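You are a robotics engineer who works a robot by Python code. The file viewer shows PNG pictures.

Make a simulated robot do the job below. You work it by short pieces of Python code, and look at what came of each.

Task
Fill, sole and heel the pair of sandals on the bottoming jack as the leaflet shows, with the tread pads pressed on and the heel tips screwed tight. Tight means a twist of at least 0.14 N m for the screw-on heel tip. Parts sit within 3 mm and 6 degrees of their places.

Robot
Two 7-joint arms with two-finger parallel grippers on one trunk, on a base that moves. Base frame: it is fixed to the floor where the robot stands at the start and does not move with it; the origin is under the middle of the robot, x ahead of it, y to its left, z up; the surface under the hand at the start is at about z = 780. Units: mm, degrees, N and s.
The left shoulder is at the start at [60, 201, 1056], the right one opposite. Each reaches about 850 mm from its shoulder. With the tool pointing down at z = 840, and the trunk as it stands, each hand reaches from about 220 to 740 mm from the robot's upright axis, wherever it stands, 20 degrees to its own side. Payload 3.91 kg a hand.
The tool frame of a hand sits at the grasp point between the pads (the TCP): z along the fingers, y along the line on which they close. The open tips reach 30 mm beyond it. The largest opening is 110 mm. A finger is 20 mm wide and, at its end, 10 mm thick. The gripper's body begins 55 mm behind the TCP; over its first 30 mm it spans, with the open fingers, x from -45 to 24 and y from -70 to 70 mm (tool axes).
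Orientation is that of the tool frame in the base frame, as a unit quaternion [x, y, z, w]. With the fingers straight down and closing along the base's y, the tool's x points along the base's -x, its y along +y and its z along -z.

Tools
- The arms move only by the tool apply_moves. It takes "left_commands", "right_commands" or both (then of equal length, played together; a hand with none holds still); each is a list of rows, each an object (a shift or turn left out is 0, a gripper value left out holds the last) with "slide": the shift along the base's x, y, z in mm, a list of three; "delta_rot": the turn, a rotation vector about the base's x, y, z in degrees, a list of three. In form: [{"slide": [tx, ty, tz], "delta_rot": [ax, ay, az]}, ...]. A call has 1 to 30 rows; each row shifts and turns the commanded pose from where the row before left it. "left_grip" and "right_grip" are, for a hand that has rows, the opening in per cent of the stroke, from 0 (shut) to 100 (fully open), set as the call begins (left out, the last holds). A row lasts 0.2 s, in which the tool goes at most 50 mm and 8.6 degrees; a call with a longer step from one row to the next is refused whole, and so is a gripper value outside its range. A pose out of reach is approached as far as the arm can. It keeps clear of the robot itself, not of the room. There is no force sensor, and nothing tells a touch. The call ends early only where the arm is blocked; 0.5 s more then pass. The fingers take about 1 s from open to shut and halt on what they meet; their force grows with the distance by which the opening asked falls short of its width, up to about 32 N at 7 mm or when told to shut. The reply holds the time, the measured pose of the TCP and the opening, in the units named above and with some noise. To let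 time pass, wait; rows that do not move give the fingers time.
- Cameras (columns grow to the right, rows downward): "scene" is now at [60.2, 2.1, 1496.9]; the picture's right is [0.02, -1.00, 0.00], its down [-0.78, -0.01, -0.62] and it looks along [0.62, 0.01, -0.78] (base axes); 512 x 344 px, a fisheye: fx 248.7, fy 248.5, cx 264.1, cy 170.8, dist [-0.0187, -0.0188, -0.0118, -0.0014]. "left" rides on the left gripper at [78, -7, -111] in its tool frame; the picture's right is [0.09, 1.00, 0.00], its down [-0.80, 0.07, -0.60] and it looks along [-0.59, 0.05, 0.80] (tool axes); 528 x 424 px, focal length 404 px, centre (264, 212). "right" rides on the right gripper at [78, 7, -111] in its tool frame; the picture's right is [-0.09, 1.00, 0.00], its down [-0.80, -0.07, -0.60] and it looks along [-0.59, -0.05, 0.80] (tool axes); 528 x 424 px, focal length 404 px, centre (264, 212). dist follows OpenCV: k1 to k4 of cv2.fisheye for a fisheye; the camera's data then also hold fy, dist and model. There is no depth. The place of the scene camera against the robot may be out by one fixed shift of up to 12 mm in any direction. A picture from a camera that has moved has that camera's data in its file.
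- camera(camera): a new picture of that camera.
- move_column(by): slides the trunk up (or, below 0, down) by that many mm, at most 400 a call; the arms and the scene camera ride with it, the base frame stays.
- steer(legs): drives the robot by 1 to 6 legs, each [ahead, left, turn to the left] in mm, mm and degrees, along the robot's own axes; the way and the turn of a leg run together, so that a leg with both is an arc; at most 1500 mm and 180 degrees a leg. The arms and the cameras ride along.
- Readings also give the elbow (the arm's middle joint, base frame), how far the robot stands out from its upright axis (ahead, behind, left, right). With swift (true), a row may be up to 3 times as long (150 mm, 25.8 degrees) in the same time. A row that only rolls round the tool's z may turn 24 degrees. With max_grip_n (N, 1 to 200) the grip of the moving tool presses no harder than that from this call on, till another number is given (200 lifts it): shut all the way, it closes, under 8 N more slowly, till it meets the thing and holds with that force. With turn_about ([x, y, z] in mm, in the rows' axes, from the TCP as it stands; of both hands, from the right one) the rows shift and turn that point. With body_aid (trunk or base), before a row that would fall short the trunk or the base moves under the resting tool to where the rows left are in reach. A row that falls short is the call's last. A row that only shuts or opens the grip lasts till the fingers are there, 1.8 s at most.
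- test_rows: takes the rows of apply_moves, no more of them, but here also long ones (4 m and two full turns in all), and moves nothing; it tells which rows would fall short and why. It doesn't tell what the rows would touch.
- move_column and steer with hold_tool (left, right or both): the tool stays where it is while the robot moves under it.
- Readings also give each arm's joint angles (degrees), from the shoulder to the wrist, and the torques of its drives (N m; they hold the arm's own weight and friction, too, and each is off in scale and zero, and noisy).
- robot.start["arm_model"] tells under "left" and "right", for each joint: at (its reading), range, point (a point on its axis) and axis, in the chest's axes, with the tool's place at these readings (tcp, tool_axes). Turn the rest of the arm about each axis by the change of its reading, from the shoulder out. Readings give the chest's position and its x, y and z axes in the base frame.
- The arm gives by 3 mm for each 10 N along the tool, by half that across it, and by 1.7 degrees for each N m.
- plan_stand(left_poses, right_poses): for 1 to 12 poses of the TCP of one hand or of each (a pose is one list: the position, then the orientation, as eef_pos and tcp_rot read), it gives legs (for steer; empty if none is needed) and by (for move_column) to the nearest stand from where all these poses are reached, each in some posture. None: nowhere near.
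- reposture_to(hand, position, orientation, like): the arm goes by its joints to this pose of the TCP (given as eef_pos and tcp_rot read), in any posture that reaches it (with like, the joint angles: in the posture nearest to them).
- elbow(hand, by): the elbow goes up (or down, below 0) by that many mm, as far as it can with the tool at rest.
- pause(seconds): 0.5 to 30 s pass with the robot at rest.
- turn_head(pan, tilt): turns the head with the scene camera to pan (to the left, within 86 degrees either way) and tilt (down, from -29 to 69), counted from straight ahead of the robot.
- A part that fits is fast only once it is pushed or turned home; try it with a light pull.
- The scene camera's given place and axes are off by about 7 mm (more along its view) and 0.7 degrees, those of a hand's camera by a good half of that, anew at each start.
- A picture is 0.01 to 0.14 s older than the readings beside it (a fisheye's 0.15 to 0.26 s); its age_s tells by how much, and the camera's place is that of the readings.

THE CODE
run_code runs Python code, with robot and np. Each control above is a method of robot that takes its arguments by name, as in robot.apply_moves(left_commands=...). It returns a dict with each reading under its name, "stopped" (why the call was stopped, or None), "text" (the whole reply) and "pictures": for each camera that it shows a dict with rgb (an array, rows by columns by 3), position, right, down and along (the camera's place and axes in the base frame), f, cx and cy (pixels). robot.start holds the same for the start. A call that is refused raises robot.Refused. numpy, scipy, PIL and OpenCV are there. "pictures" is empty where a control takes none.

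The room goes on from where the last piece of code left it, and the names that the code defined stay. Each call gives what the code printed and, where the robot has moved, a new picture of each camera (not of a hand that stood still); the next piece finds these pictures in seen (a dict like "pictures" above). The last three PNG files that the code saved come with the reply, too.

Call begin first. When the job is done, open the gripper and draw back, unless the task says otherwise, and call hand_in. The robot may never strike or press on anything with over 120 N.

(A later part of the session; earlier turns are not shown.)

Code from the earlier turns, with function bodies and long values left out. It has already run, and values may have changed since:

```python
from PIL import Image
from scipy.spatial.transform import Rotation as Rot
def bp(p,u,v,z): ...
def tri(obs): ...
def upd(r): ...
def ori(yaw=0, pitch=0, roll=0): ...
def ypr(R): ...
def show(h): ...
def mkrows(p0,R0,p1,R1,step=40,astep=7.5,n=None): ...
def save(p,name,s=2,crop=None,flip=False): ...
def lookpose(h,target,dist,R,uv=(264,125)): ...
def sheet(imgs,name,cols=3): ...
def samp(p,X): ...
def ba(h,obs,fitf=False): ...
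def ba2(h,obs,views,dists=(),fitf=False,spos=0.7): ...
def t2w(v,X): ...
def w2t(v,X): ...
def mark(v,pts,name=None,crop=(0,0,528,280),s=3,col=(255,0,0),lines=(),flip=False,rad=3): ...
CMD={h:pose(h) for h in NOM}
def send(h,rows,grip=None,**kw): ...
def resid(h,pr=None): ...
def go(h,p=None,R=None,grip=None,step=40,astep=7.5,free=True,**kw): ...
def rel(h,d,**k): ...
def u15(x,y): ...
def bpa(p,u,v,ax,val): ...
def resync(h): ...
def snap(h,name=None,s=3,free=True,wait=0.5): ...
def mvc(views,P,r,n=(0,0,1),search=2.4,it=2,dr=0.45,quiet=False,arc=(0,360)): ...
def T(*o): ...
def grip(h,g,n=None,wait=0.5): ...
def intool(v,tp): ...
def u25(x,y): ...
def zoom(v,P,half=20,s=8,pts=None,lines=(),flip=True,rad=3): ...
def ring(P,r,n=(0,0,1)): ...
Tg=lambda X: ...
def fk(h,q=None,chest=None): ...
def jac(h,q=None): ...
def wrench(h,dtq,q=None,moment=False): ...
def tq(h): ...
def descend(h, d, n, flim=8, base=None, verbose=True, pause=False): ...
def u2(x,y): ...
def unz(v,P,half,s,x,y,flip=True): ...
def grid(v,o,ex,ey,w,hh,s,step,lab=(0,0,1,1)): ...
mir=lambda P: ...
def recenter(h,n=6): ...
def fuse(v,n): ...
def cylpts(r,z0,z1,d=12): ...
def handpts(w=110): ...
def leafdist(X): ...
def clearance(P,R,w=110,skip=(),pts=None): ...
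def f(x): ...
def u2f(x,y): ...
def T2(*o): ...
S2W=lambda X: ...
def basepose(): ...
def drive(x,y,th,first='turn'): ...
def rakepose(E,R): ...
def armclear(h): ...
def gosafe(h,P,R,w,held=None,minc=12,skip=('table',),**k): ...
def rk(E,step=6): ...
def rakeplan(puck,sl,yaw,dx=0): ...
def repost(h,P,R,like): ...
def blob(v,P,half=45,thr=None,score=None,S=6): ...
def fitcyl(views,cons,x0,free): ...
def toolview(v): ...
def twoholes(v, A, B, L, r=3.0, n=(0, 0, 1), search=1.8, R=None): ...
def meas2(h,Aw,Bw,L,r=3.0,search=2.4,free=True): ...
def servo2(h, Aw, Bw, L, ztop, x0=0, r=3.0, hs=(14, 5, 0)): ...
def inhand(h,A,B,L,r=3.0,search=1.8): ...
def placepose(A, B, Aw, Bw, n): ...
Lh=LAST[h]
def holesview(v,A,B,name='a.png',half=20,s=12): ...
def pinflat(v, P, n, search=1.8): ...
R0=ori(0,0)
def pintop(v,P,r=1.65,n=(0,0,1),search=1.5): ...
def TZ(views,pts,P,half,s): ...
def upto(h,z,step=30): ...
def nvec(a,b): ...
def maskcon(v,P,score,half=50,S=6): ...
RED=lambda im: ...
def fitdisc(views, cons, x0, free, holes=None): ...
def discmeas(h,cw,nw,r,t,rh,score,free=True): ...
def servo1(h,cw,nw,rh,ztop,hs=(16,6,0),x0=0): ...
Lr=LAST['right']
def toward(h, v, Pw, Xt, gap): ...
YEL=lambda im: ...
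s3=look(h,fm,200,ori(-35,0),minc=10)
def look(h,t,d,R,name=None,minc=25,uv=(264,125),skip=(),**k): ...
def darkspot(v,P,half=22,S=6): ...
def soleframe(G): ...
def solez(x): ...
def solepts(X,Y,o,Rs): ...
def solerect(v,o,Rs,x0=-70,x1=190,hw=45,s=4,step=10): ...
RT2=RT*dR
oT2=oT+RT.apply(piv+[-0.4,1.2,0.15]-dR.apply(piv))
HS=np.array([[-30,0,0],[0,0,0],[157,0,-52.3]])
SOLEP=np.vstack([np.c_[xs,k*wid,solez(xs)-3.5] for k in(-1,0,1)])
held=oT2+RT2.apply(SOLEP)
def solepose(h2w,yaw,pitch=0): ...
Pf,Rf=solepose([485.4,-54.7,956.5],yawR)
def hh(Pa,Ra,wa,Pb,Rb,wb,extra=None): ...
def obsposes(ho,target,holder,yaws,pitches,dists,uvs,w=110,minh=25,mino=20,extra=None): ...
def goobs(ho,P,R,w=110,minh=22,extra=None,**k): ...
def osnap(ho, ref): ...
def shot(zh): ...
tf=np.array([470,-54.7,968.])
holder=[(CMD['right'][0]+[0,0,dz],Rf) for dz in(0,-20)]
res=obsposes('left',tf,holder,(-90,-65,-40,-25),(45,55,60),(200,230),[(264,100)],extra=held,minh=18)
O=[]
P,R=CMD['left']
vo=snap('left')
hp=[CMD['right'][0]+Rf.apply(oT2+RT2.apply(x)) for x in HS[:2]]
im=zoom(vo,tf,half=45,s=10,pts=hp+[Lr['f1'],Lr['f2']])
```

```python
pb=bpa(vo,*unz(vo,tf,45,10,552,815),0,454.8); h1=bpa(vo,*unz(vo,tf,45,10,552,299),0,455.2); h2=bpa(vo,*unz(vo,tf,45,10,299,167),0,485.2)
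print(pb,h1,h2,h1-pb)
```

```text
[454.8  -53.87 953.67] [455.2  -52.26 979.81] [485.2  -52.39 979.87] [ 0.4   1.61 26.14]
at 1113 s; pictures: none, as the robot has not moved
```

```python
def swing(h,pivot,deg,dz=0):
    P,R=CMD[h]; d=Rot.from_euler('z',deg,degrees=True); go(h,pivot+d.apply(P-pivot)+[0,0,dz],d*R,free=False,step=3)
piv=CMD['right'][0]+Rf.apply(oT2+RT2.apply(HS[2]))
swing('right',piv,0.49,-6)
def toeshot():
    upd(robot.pause(seconds=.5)); q=osnap('left',vo); P,R=CMD['right']; p=P+R.apply(oT2+RT2.apply(HS[0]))
    u=darkspot(q,p+[1.5,1,-.7],half=12); print('hole',bpa(q,*u,0,455.2),'pin',pb); return q
q=toeshot()
t0=tq('right'); ok=descend('right',[0,0,-2],3,flim=2.5,base=t0); q=toeshot()
im=zoom(q,tf,half=45,s=10,pts=[pb+[0,0,7.8]]); Image.fromarray((255*(im/255.)**.6).astype(np.uint8)).save('a.png')
```

```text
hole [455.2  -54.31 973.87] pin [454.8  -53.87 953.67]
[574.44 -50.65 968.45] res [-0.95 -0.68 -0.05] F [-0.   0.2  0.8]
[574.44 -50.65 966.45] res [ 0.68 -0.34  1.55] F [-0.3 -0.   0.6]
[574.44 -50.65 964.45] res [0.27 0.25 0.75] F [-0.3 -0.   1.3]
hole [455.2  -54.33 967.89] pin [454.8  -53.87 953.67]
at 1116 s; pictures: scene, right, a.png
```

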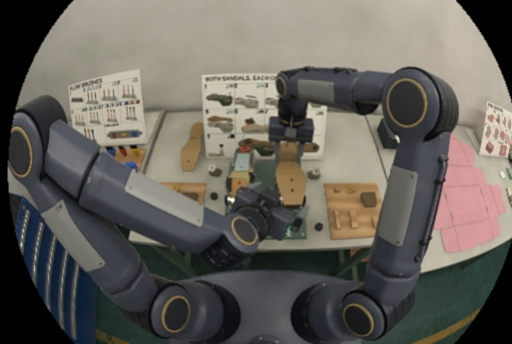

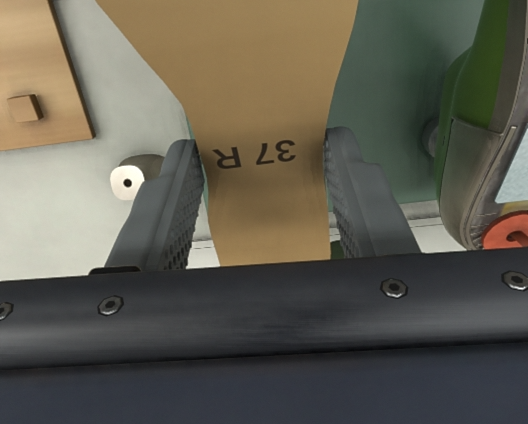

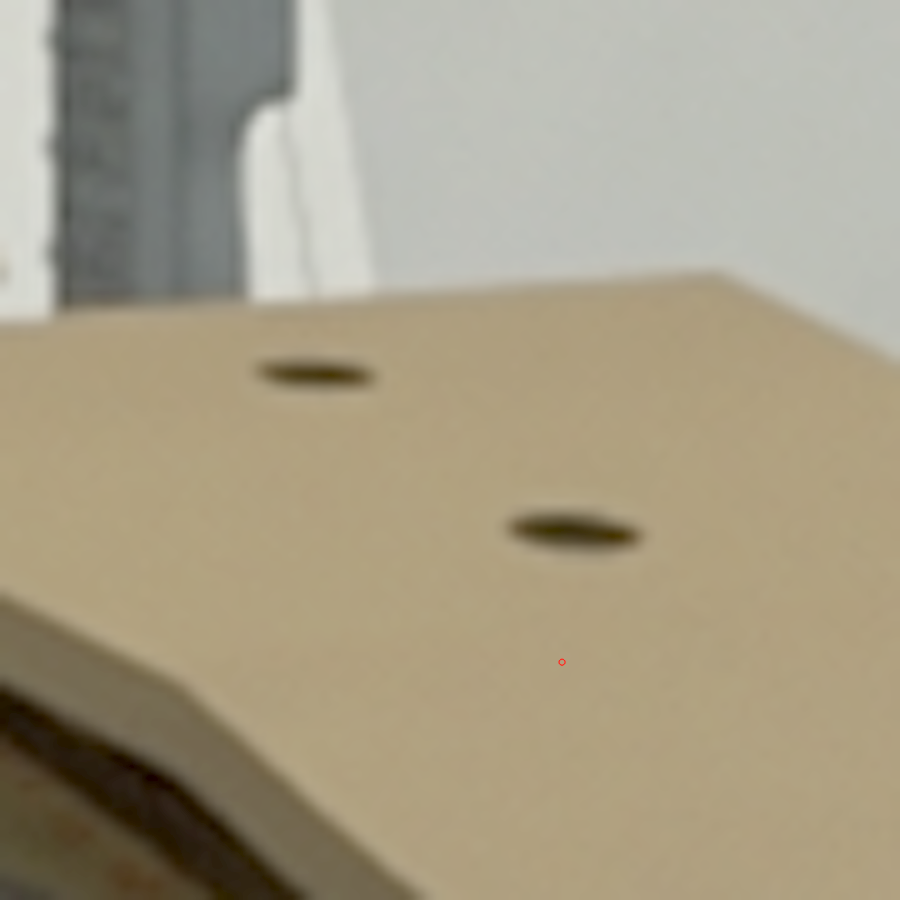

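```python
swing('right',piv,-0.08,-1)
ims=[]
for k in range(3):
    ok=descend('right',[0,0,-1.],3,flim=3.5,base=t0); upd(robot.pause(seconds=.5)); q=osnap('left',vo); ims.append(zoom(q,tf-[0,0,8],half=32,s=8,pts=[pb+[0,0,7.8]]))
    if not ok: break
sheet(ims,'a.png',3)
```

```text
[574.44 -50.56 962.45] res [-0.81  0.14  0.75] F [-0.3 -0.1  1.4]
[574.44 -50.56 961.45] res [ 0.35 -1.59  0.45] F [-0.2  0.1  0.9]
[574.44 -50.56 960.45] res [ 0.14 -1.29  1.15] F [-0.3  0.   1.6]
[574.44 -50.56 959.45] res [ 0.74 -0.56  1.15] F [-0.4 -0.1  1.3]
[574.44 -50.56 958.45] res [-0.27 -0.39  1.55] F [-0.3  0.   1.3]
[574.44 -50.56 957.45] res [-0.93 -0.99  1.55] F [-0.3 -0.1  1.6]
[574.44 -50.56 956.45] res [ 1.23 -0.96  1.25] F [-0.3 -0.   1.4]
[574.44 -50.56 955.45] res [-0.8  -0.4   1.45] F [-0.3 -0.1  1.7]
[574.44 -50.56 954.45] res [ 0.33 -0.51  2.45] F [-0.3  0.   1.4]
at 1123 s; pictures: scene, right, a.png
```

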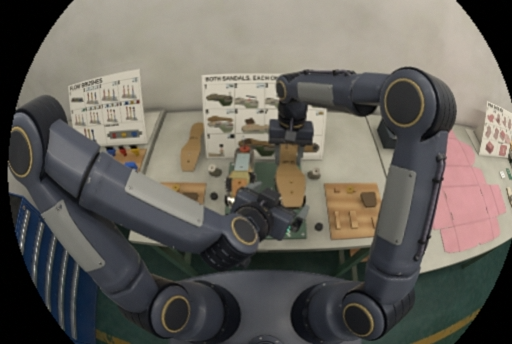

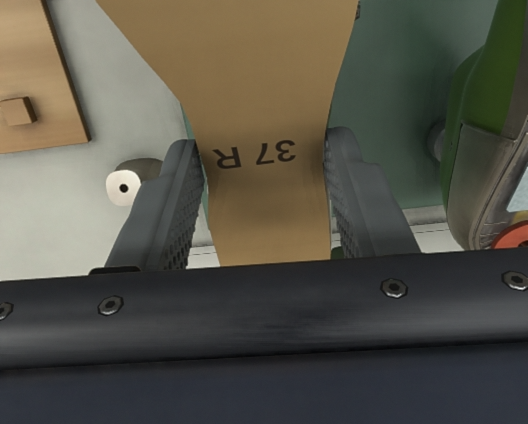

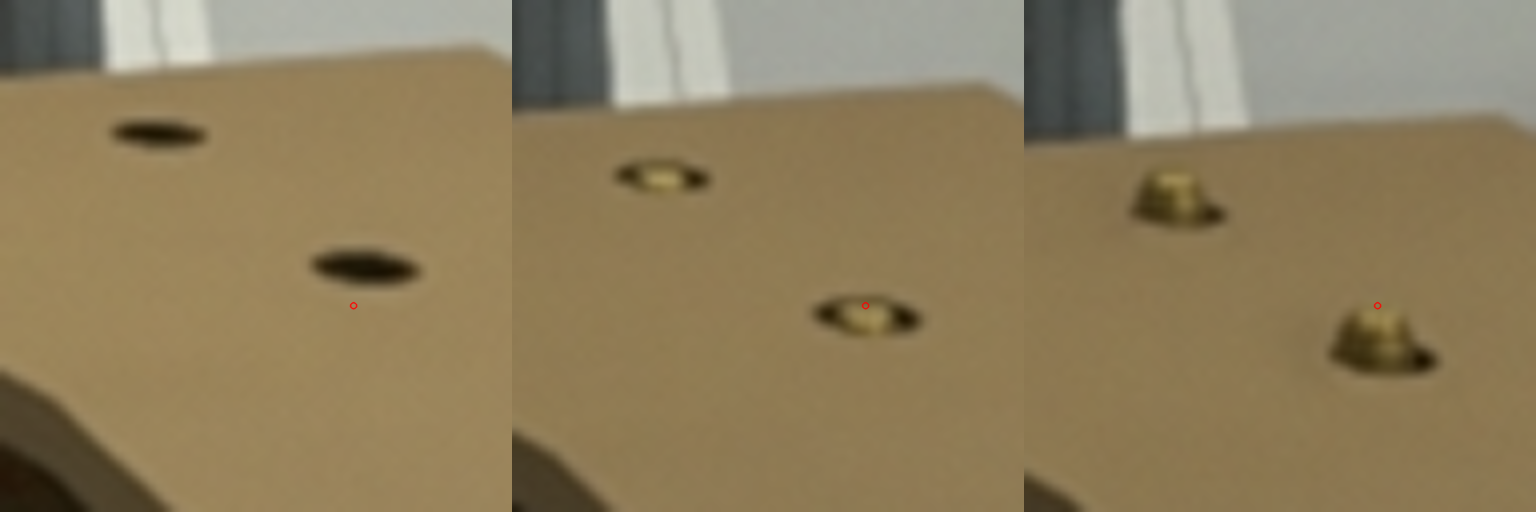

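```python
t0=tq('right'); ok=descend('right',[0,0,-.7],7,flim=3,base=t0); print(ok)
rel('right',[0,0,0.6],free=False)
print(grip('right',52,n=200))
rel('right',Rf.apply([0,0,-25]),step=6)
q=osnap('left',vo); im1=zoom(q,tf-[0,0,8],half=32,s=8,pts=[pb+[0,0,7.8]])
go('right',np.array([590,-52,1040.]),Rf); go('right',np.array([560,-230,1060.]),R0)
R=ori(-90,53); goobs('left',lookpose('left',tf,228,R,(264,100)),R,extra=None)
R=ori(-90,50); goobs('left',lookpose('left',np.array([545,-53,935.]),300,R,(264,75)),R,extra=None); v=snap('left')
save(v,'a.png',3,(0,0,528,200),flip=True); Image.fromarray(im1).save('b.png')
```

```text
[574.44 -50.56 953.75] res [ 0.5  -1.75  1.35] F [-0.2 -0.2  1.2]
[574.44 -50.56 953.05] res [ 0.59 -1.79  1.85] F [ 0.2 -0.5  2.2]
[574.44 -50.56 952.35] res [ 0.59 -1.79  2.55] F [-0.1 -0.5  2.2]
[574.44 -50.56 951.65] res [ 1.02 -0.67  2.65] F [-1.3 -0.6  5.4]
False
57.3
at 1134 s; pictures: scene, right, left, a.png, b.png
```

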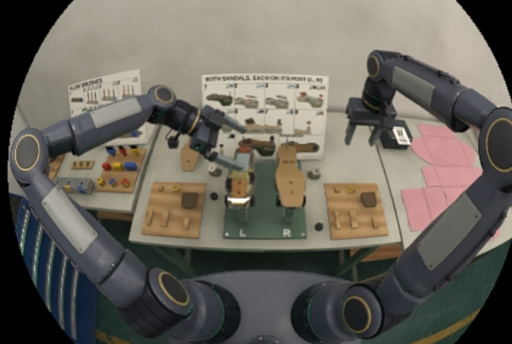

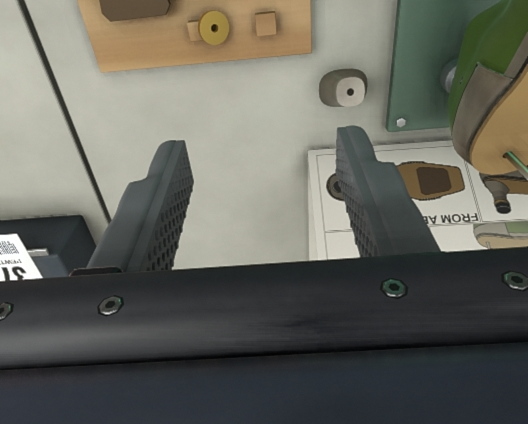

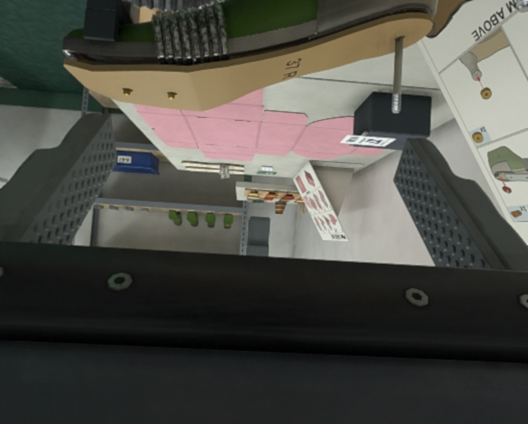

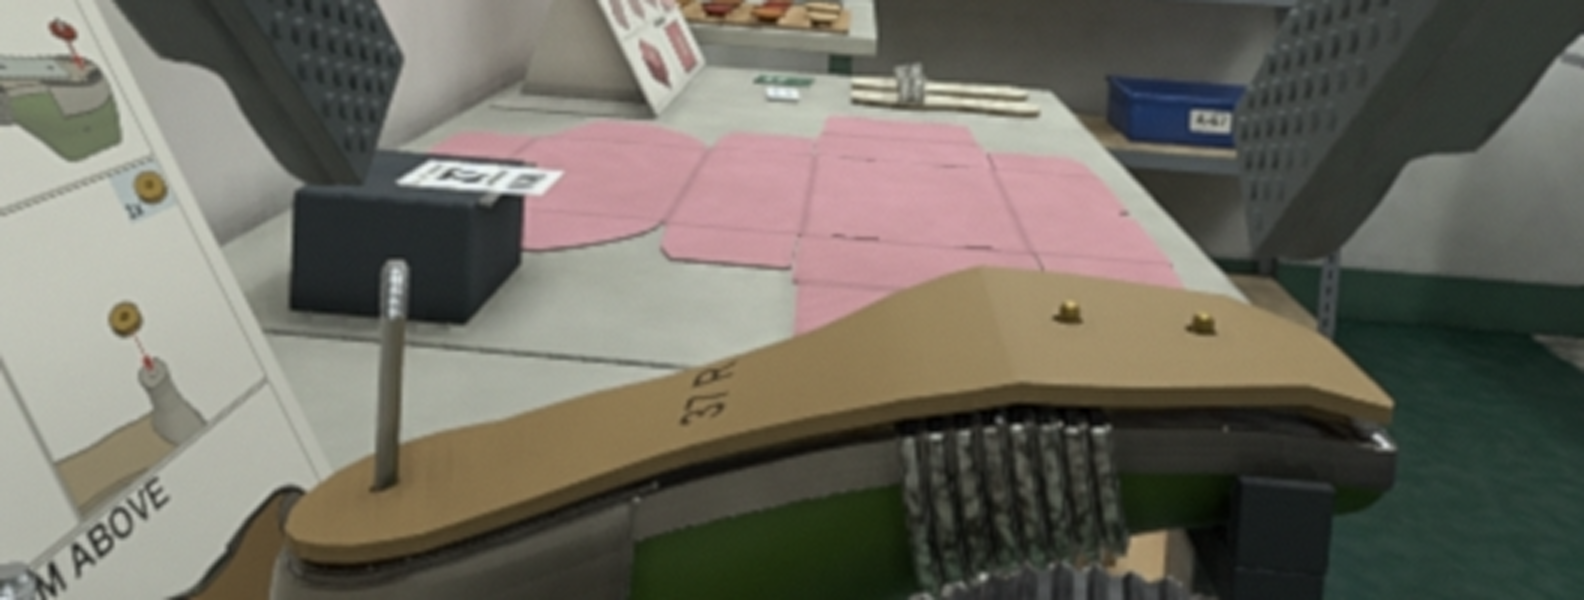

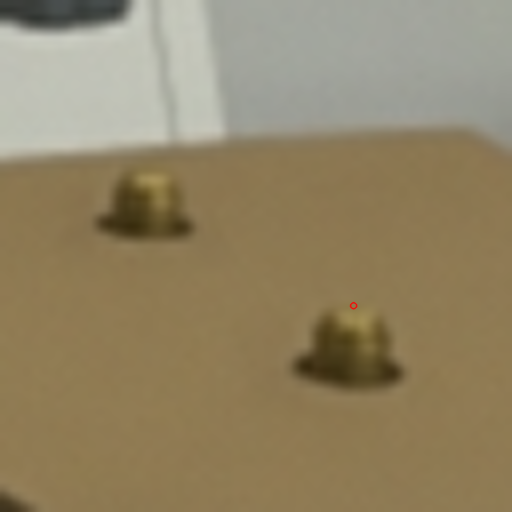

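```python
def f3(x,y,s=3,H=200): return 527-((x+.5)/s-.5),H-1-((y+.5)/s-.5)
for nm,(x,y) in dict(bolttop=(396,263),hole=(384,487),p2=(1070,303),h2=(1069,318),p1=(1204,315),h1=(1202,331)).items(): print(nm,bpa(v,*f3(x,y),1,-53))
h='left'
go(h,np.array([560,200,1080.]),ori(-45,20))
repost(h,np.array([600,290,1000.]),R0,[0,25,0,90,-15,65,10])
g1=np.array([669,285,797.]); g2=np.array([698.3,285,803.5]); g3=np.array([863,285,786.5])
fm=(g1+g2)/2
gosafe(h,np.array([660,300,920.]),R0,110,grip=86)
s1=look(h,fm,200,ori(0,12),minc=10)
s2=look(h,fm,210,ori(-35,5),minc=10)
s3=look(h,fm,210,ori(35,5),minc=10)
sheet([mark(v,[g1,g2,g3],s=1,flip=True) for v in(s1,s2,s3)],'a.png',3); show(h)
```

```text
bolttop [642.25 -53.   958.01]
hole [642.69 -53.   903.73]
p2 [485.84 -53.   961.97]
h2 [485.79 -53.   958.49]
p1 [455.89 -53.   961.8 ]
h1 [456.03 -53.   958.09]
left pos [ 599.33  289.98 1000.5 ] ypr [-0.02 -0.09  0.13] w 110.0 q [2.3, 27.7, -0.8, 87.0, -21.8, 65.7, 5.8]
Traceback (most recent call last):
  File "code166", line 11, in <module>
    s3=look(h,fm,210,ori(35,5),minc=10)
  File "code145", line 3, in look
    if c[0]<minc: raise RuntimeError('clearance %s at %s'%(c,P))
                  ^^^^^^^^^^^^^^^^^^^^^^^^^^^^^^^^^^^^^^^^^^^^^^
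RuntimeError: clearance (9.3, 'leaflet') at [671.71 276.06 880.27]
at 1143 s; pictures: scene, left
```

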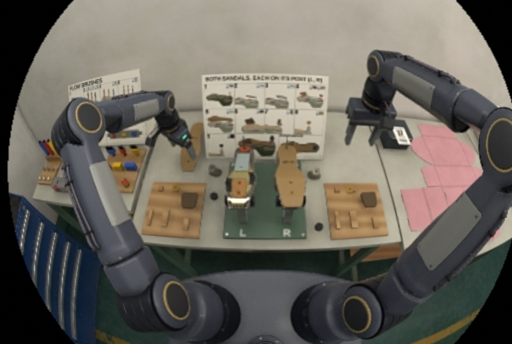

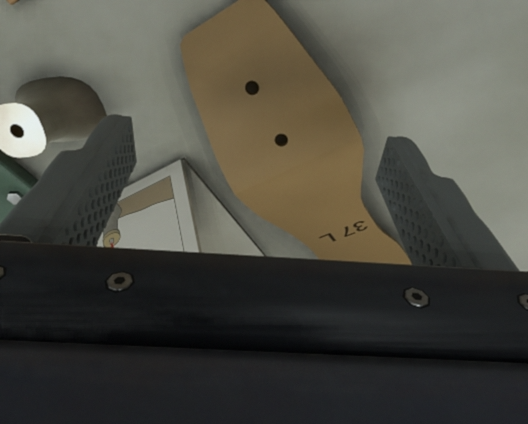

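```python
go(h,np.array([665,300,900.]),ori(0,12))
s3=look(h,fm,230,ori(15,12),minc=12)
go(h,np.array([690,305,905.]),ori(0,22)); s4=snap(h)
G=[]
for g,vs in((g1,[s1,s2,s3]),(g2,[s1,s2,s3])):
    P,e=tri([(v,*darkspot(v,g)) for v in vs]); print(P,e); G.append(P)
u=darkspot(s4,g3,half=14); G.append(bp(s4,*u,786.2)); G=np.array(G); print(G)
o,Rs=soleframe(G); print(Rs.inv().apply(G-o),Rs.as_euler('ZYX',degrees=True))
sheet([solerect(v,o,Rs,x0=-70,x1=190,s=4) for v in(s1,s4)],'a.png',2)
Rg=Rs*ori(0,0); Pg=o+Rs.apply([12,-1.1,0])-Rg.apply([0,0,24]); print(Pg,clearance(Pg,Rg,w=90,skip=('table',)),clearance(Pg-Rg.apply([0,0,30]),Rg,w=90,skip=('table',)))
```

```text
[669.46 288.45 799.45] [0.2, 0.4, 0.2]
[698.26 288.56 805.89] [0.2, 0.4, 0.2]
[[669.46 288.45 799.45]
 [698.26 288.56 805.89]
 [861.9  289.55 786.2 ]]
[[-29.51   0.05  -0.  ]
 [  0.     0.     0.  ]
 [155.42   0.05 -54.87]] [  0.33 -12.59  -0.  ]
[704.75 287.49 831.92] (1.8, 'leaflet') (7.5, 'leaflet')
at 1147 s; pictures: scene, left, a.png
```

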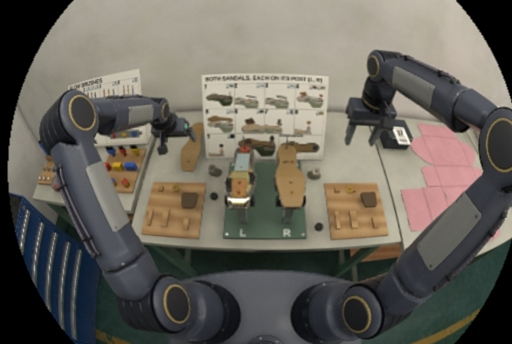

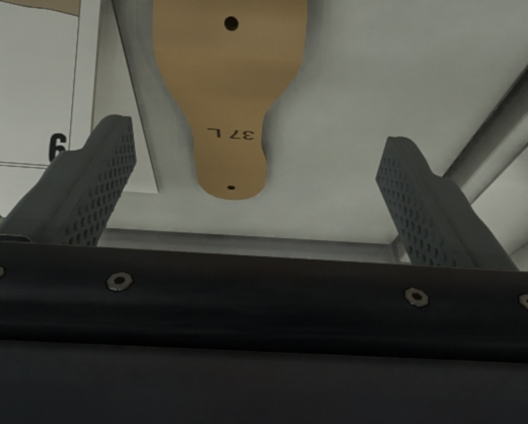

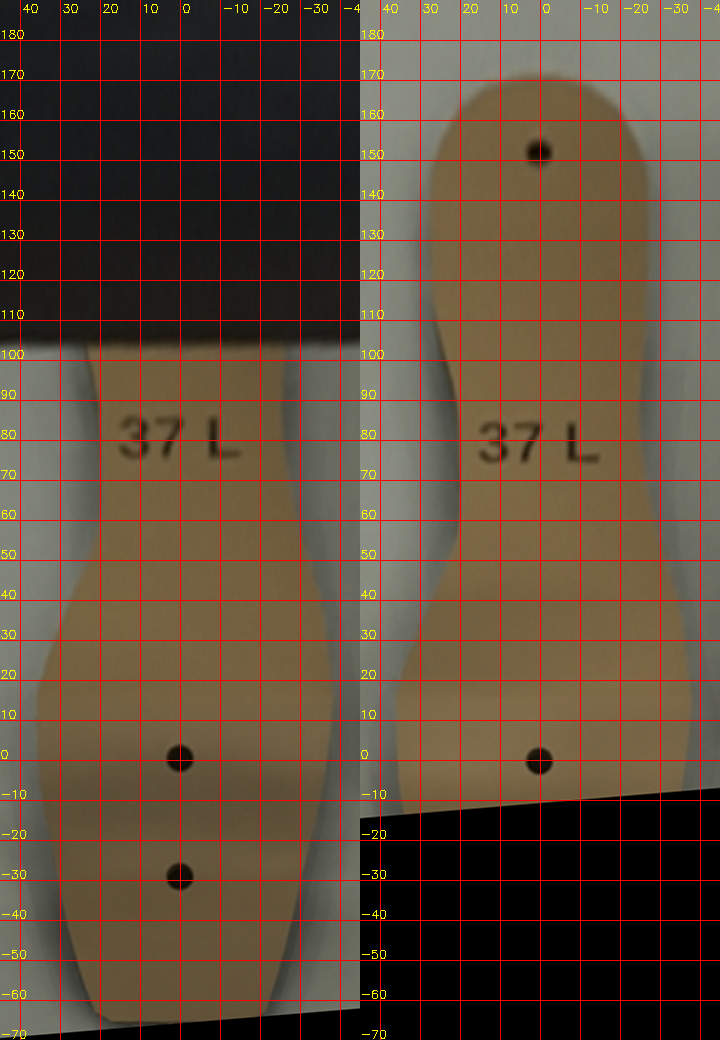

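```python
ez=Rs.apply([0,0,1])
q=[twoholes(v,G[0],G[1],30,3.4,n=ez) for v in(s1,s2,s3)]
for x in q: print(x)
G[0]=np.mean([x[0] for x in q],0); G[1]=np.mean([x[1] for x in q],0)
o,Rs=soleframe(G); print(o,Rs.inv().apply(G-o),Rs.as_euler('ZYX',degrees=True))
for xg,w in((12,86),(-5,84),(-15,80)):
    for p in(0,10,20,30):
        Rg=Rs*ori(0,p); Pg=o+Rs.apply([xg,-1,0])-Rg.apply([0,0,21]); print(xg,p,Pg,clearance(Pg,Rg,w=w,skip=('table',)),clearance(Pg-Rg.apply([0,0,30]),Rg,w=w,skip=('table',)),clearance(Pg,Rg,w=w,skip=('leaflet','wedge','plate')))
```

```text
(array([671.39, 288.57, 796.97]), array([700.67, 288.7 , 803.51]), (np.float64(10.2), np.float64(10.2)))
(array([670.3 , 287.78, 796.26]), array([699.58, 287.91, 802.8 ]), (np.float64(10.5), np.float64(10.9)))
(array([671.24, 289.02, 796.84]), array([700.52, 289.09, 803.38]), (np.float64(10.7), np.float64(10.2)))
[700.26 288.57 803.23] [[-30.     0.06  -0.  ]
 [  0.     0.     0.  ]
 [154.05   0.06 -51.84]] [  0.33 -12.59  -0.  ]
12 0 [707.4  287.61 826.34] (3.7, 'leaflet') (8.7, 'leaflet') (12.9, 'table')
12 10 [703.91 287.59 825.23] (3.7, 'leaflet') (9.0, 'leaflet') (11.7, 'table')
12 20 [700.67 287.57 823.54] (4.8, 'leaflet') (10.4, 'leaflet') (10.9, 'table')
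12 30 [697.77 287.55 821.31] (7.2, 'leaflet') (12.3, 'leaflet') (10.5, 'table')
-5 0 [690.81 287.51 822.64] (9.5, 'leaflet') (14.7, 'leaflet') (9.2, 'table')
-5 10 [687.32 287.49 821.53] (9.5, 'leaflet') (17.7, 'leaflet') (8.0, 'table')
-5 20 [684.08 287.47 819.83] (9.6, 'leaflet') (20.6, 'leaflet') (7.2, 'table')
-5 30 [681.17 287.46 817.6 ] (9.5, 'leaflet') (19.7, 'heelL') (6.7, 'table')
-15 0 [681.05 287.46 820.46] (11.6, 'leaflet') (21.8, 'leaflet') (7.0, 'table')
-15 10 [677.56 287.44 819.35] (11.6, 'leaflet') (25.0, 'leaflet') (5.8, 'table')
-15 20 [674.32 287.42 817.66] (11.6, 'leaflet') (20.8, 'heelL') (5.0, 'table')
-15 30 [671.41 287.4  815.42] (11.6, 'leaflet') (17.5, 'heelL') (4.6, 'table')
at 1147 s; pictures: none, as the robot has not moved
```

```python
Rg=Rs*ori(0,10); Pg=o+Rs.apply([-15,-0.8,0])-Rg.apply([0,0,22]); zax=Rg.apply([0,0,1])
go(h,Pg-zax*45+[0,0,10],Rg,grip=72); go(h,Pg-zax*20,Rg,step=10); v=snap(h)
a=twoholes(v,G[0],G[1],30,3.4,n=ez); d=(a[0]+a[1]-G[0]-G[1])/2; print(d,v['res'],v['w'])
Pg=Pg+d-0.45*v['res'][:3]
go(h,Pg-zax*6,Rg,step=6); t0=tq(h); ok=descend(h,zax*2,3,flim=4,base=t0); assert ok
print(grip(h,0,n=7,wait=1.2)); print(grip(h,0,n=25,wait=.7))
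v=snap(h,free=False); mark(v,[],'a.png',flip=True,s=2)
rel(h,[0,0,5],step=3); rel(h,[-25,35,0],step=8)
v=snap(h); mark(v,[],'b.png',flip=True,s=2)
```

```text
[-0.14  0.34  0.  ] [ 0.51 -0.47 -0.83 -0.04  0.18 -0.45] 79.1
[675.27 288.17 824.34] res [ 1.95 -0.35  0.36] F [-0.3 -0.4  0.2]
[676.04 288.18 822.5 ] res [1.26 0.68 0.1 ] F [-0.3 -0.6  0. ]
[676.81 288.18 820.65] res [ 1.09  0.56 -1.05] F [ 0.8 -0.3 -1.3]
71.2
70.5
at 1159 s; pictures: scene, left, a.png, b.png
```

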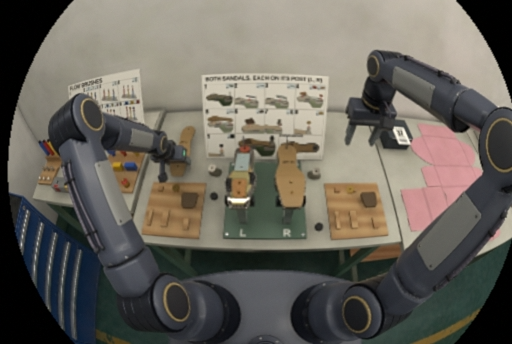

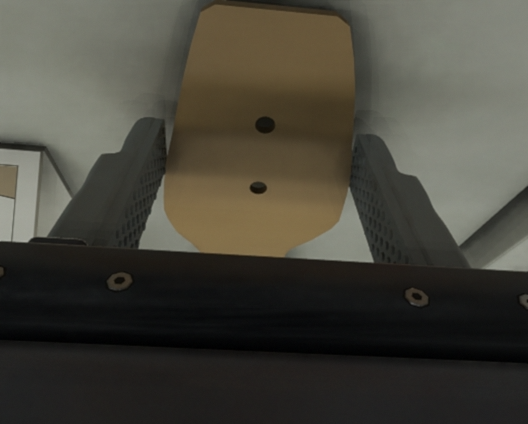

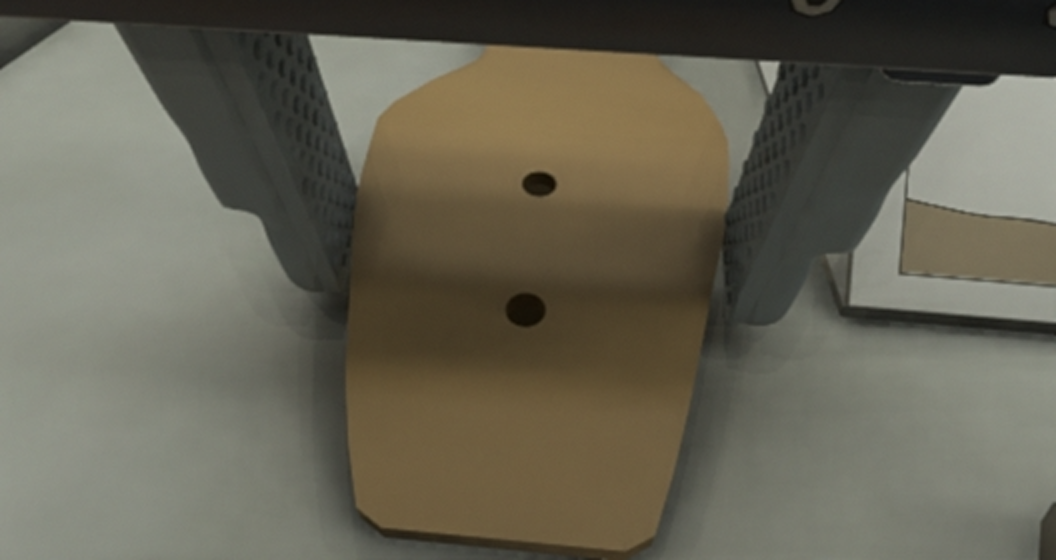

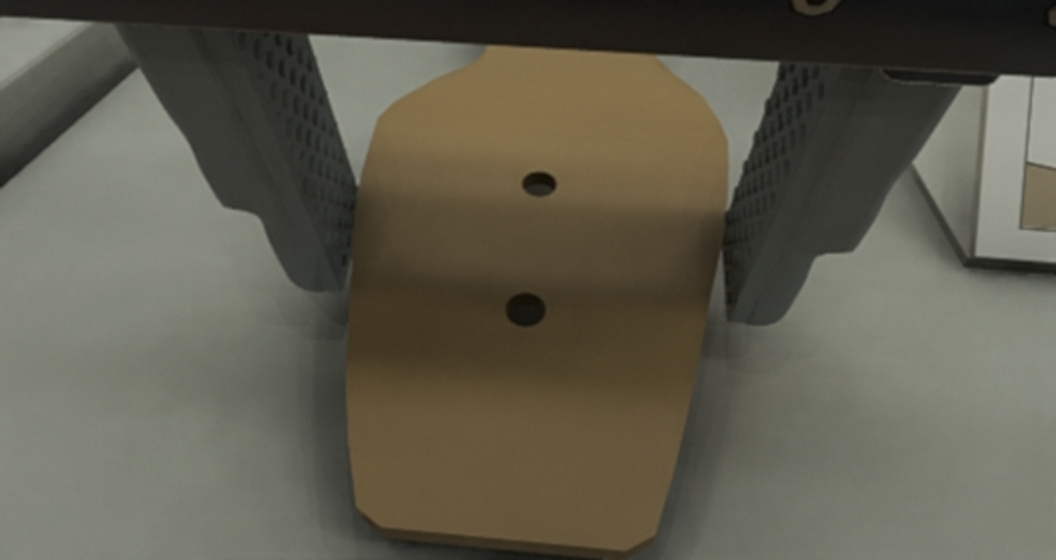

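```python
rel(h,[0,0,-2.5],step=3); ok=descend(h,[0,0,-.8],4,flim=3,base=tq(h))
print(grip(h,75,n=200)); rel(h,-zax*30,step=10)
G=G+[-25,35,0]; G[2]=[838,324.5,786.2]; fm=(G[0]+G[1])/2
s1=look(h,fm,195,ori(0,12),minc=10)
s2=look(h,fm,210,ori(-30,5),minc=10)
s3=look(h,fm,210,ori(30,5),minc=10)
go(h,np.array([735,322,885.]),ori(0,5)); s4=snap(h)
s5=look(h,G[2],230,ori(0,22),minc=12)
s6=look(h,G[2],230,ori(-25,22),minc=12)
go(h,np.array([735,322,885.]),ori(0,5))
q=[twoholes(v,G[0],G[1],30,3.4,n=ez,search=2.4) for v in(s1,s2,s3)]
for x in q: print(x)
G[0]=np.mean([x[0] for x in q],0); G[1]=np.mean([x[1] for x in q],0)
print(tri([(v,*darkspot(v,G[2])) for v in(s4,s5,s6)])); G[2]=np.mean([bp(v,*darkspot(v,G[2]),786.2) for v in(s4,s5,s6)],0)
o,Rs=soleframe(G); print(o,Rs.inv().apply(G-o),Rs.as_euler('ZYX',degrees=True))
sheet([solerect(v,o,Rs,x0=30,x1=190,s=6) for v in(s4,s5)],'a.png',2)
```

```text
[651.81 323.18 822.35] res [ 0.16 -0.71 -0.75] F [ 0.3  0.5 -0. ]
[651.81 323.18 821.55] res [ 1.54 -0.17 -1.35] F [ 1.5  0.6 -0.7]
[651.81 323.18 820.75] res [ 1.45 -0.13 -0.55] F [ 2.   0.9 -2. ]
[651.81 323.18 819.95] res [ 1.45 -0.13  0.15] F [0.8 0.7 1.7]
82.9
(array([646.17, 324.17, 796.32]), array([675.45, 324.28, 802.85]), (np.float64(10.3), np.float64(10.3)))
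(array([646.13, 323.49, 796.45]), array([675.41, 323.6 , 802.98]), (np.float64(10.3), np.float64(10.7)))
(array([646.2, 324. , 796.3]), array([675.48, 324.11, 802.84]), (np.float64(9.8), np.float64(10.3)))
(array([836.99, 324.6 , 787.73]), [0.3, 0.3, 0.0])
[675.45 324.   802.89] [[-30.    -0.03  -0.  ]
 [  0.     0.     0.  ]
 [155.44  -0.03 -51.81]] [  0.16 -12.59   0.  ]
at 1176 s; pictures: scene, left, a.png
```

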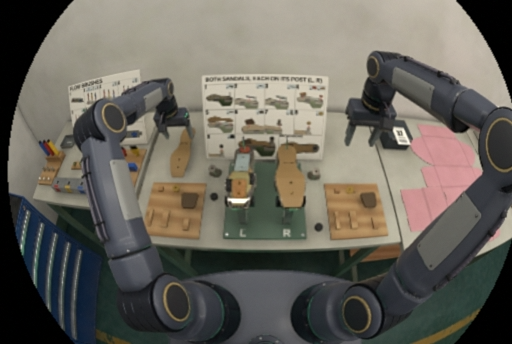

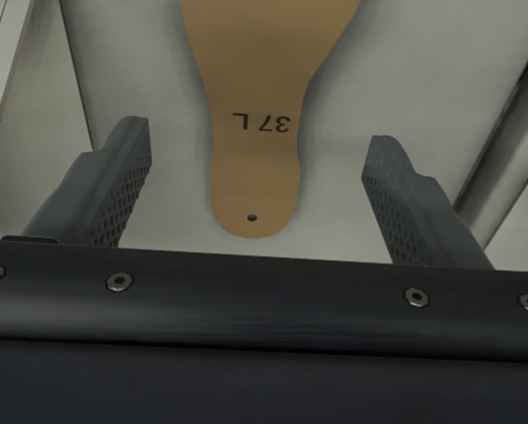

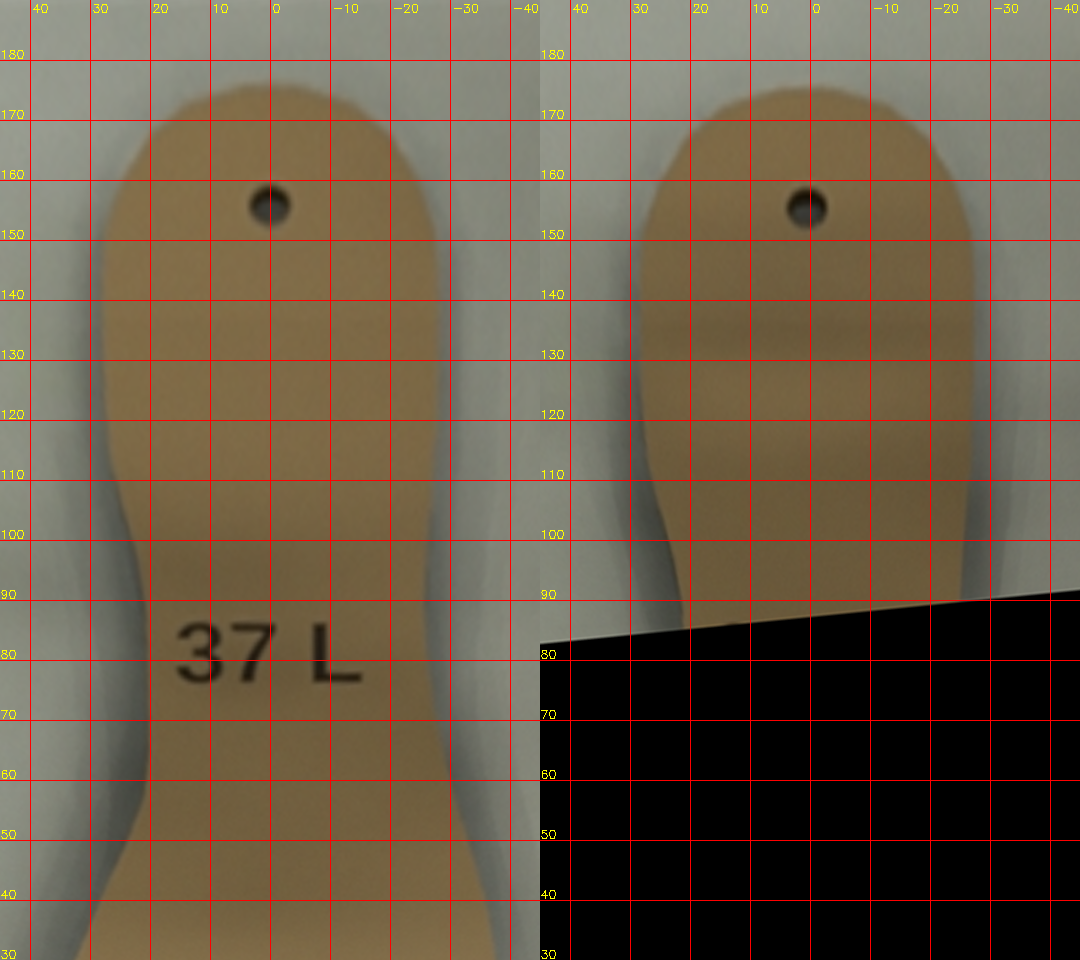

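```python
o=o+Rs.apply([-1.3,0,0])
Rts=ori(3.35,-10); gp=np.array([86,-2.6,float(solez(86.))])
Rg=Rs*Rts; Pg=o+Rs.apply(gp)-Rg.apply([0,0,24.0]); print(Pg,ypr(Rg),clearance(Pg,Rg,w=62,skip=('table',)))
zax=Rg.apply([0,0,1])
gosafe(h,Pg-zax*30,Rg,62,grip=56); v1=snap(h); show(h)
go(h,Pg-zax*10,Rg,step=8); v2=snap(h); print(v1['res'],v2['res'])
sheet([solerect(v,o,Rs,x0=30,x1=190,s=6) for v in(v1,v2)],'a.png',2)
```

```text
[762.87 321.89 819.16] [ 3.47  2.56 -0.73] (39.1, 'leaflet')
left pos [763.37 323.31 849.  ] ypr [ 3.51  2.5  -0.9 ] w 62.2 q [11.2, 65.7, 2.3, 43.3, -22.6, 66.4, 0.7]
[ 1.29  1.05  0.18 -0.18  0.06  0.02] [-0.03  1.15 -1.2  -0.09  0.08 -0.01]
at 1179 s; pictures: scene, left, a.png
```

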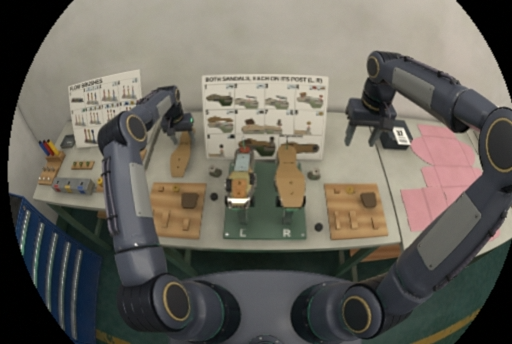

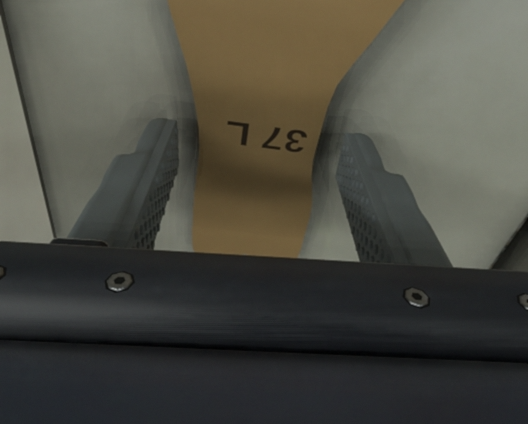

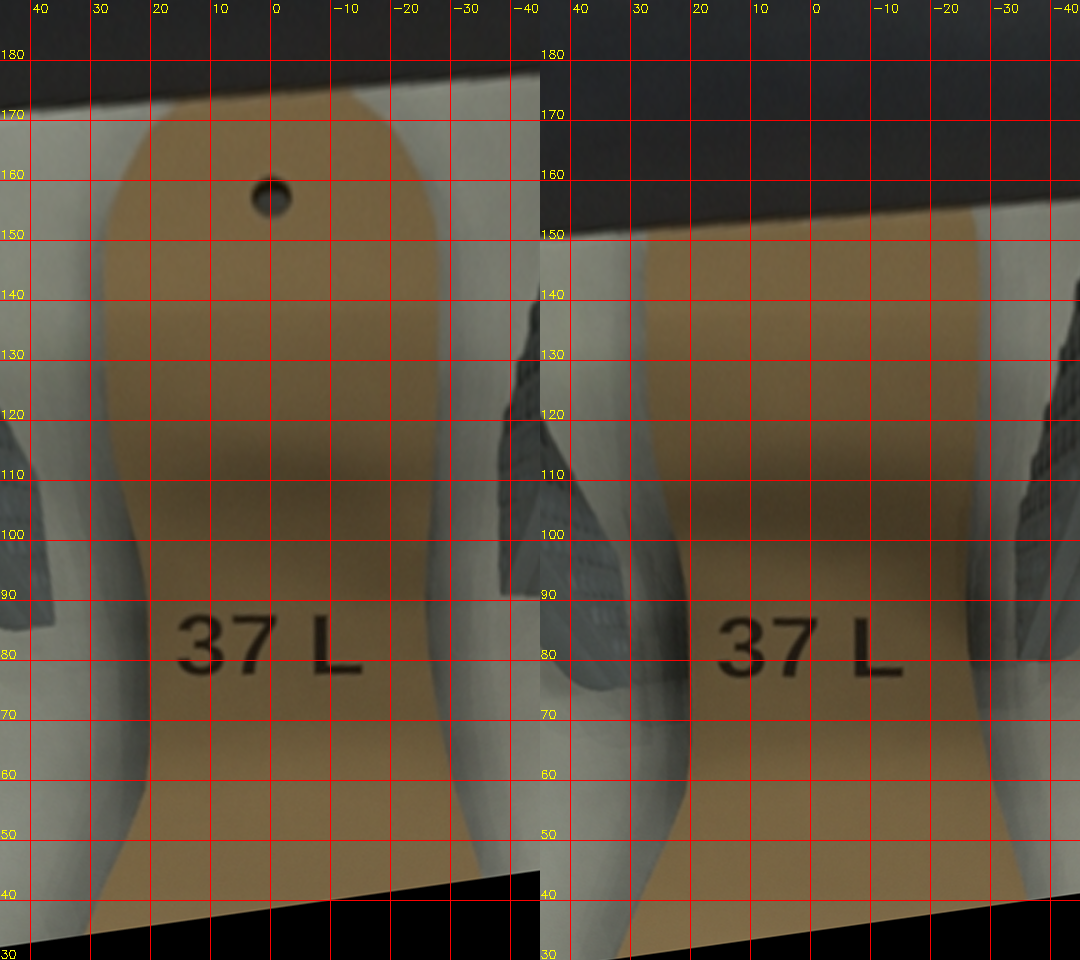

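```python
go(h,Pg+[-0.3,-0.9,0],Rg,step=5); v3=snap(h); print(v3['res'])
print(grip(h,0,n=7,wait=1.2)); print(grip(h,0,n=28,wait=.7))
v4=snap(h,free=False)
rel(h,[0,0,25],step=6); v5=snap(h); print(v5['w'])
oT=w2t(v3,o); RT=v3['tool'][1].inv()*Rs; print(oT,RT.as_rotvec(degrees=True))
sheet([solerect(toolview(v),oT,RT,x0=30,x1=170,s=6) for v in(v3,v4,v5)],'a.png',3)
```

```text
[ 1.46  1.37 -0.33 -0.11  0.18  0.01]
49.0
48.3
48.3
[89.35  7.97 12.59] [ -5.   169.75  -0.58]
at 1188 s; pictures: scene, left, a.png
```

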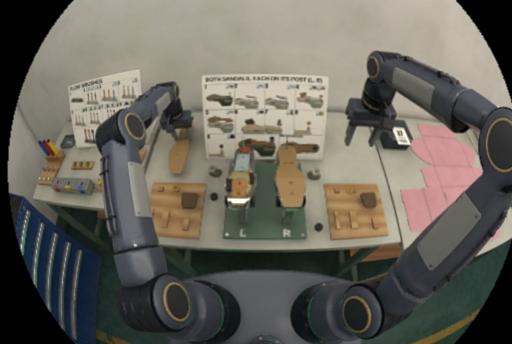

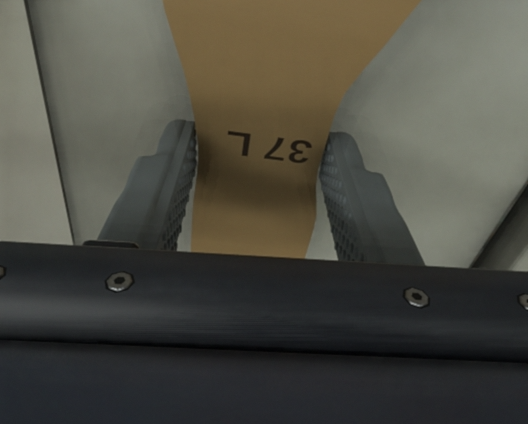

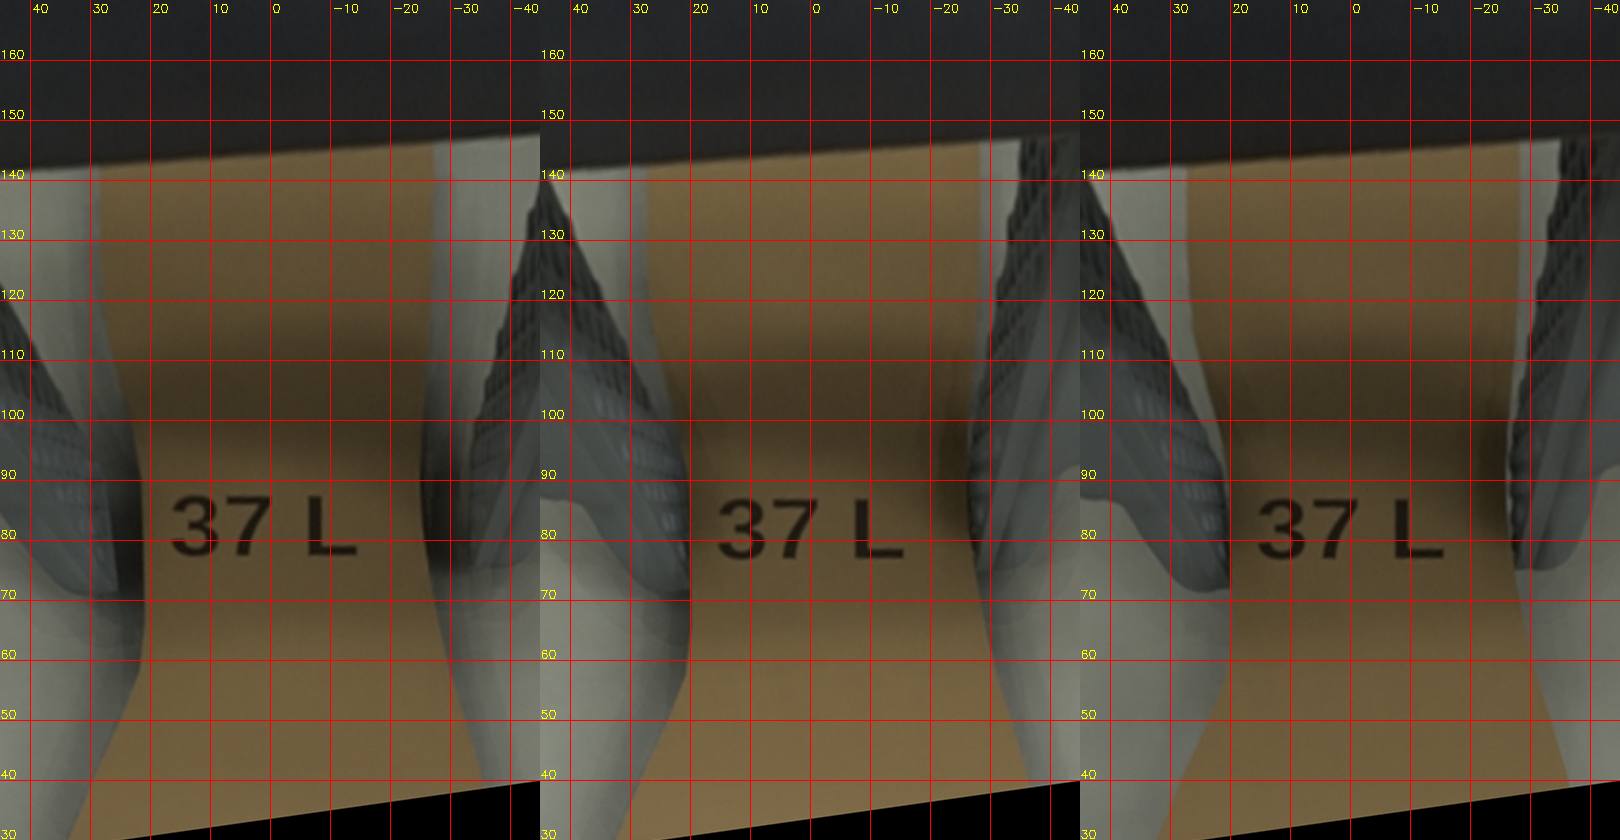

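```python
RT2=RT; oT2=oT+RT.apply([-0.5,-0.25,0]); held=oT2+RT2.apply(SOLEP)
yawL=np.degrees(np.arctan2(77.2-76.45,157.5))
Pf,Rf=solepose([485.0,76.45,957.0],yawL); print(Pf,ypr(Rf),yawL)
go(h,np.array([740,325,950.]),Rg); go(h,np.array([600,310,1010.]),Rf)
print(gosafe(h,Pf+[0,60,75],Rf,48,held=held))
go(h,Pf+[0,36,63],Rf,step=10)
tb=Lh['bolt']
goobs('right',np.array([640,-180,1110.]),ori(60,15),grip=100,extra=held)
O=[]
for R,d in((ori(90,45),285),(ori(120,25),280)):
    print(goobs('right',lookpose('right',tb,d,R,(264,100)),R,extra=held)); O.append(snap('right')); show('right')
vh=snap('left'); h3w=t2w(vh,oT2+RT2.apply(HS[2])); print(h3w,vh['res'])
Zc=(tb+h3w)/2
sheet([zoom(v,Zc,half=45,s=9,pts=[tb,h3w]) for v in O],'a.png',2)
```

```text
[575.99  74.49 953.6 ] [  3.64 -10.19  -0.09] 0.272834983068092
((47.4, 'waL'), (31.3, 'boltL'))
82.1
right pos [ 640.31  -47.2  1051.8 ] ypr [90.01 45.11 -0.43] w 109.9 q [10.0, 38.4, 25.2, 80.4, 10.7, 59.5, -85.5]
61.5
right pos [ 680.62    5.34 1083.9 ] ypr [120.22  25.2    0.05] w 109.9 q [-11.9, 57.6, 20.5, 38.2, -10.3, 96.4, -93.3]
[642.5  113.64 967.23] [ 1.35  1.23 -0.71  0.02  0.13 -0.12]
at 1201 s; pictures: scene, right, left, a.png
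```

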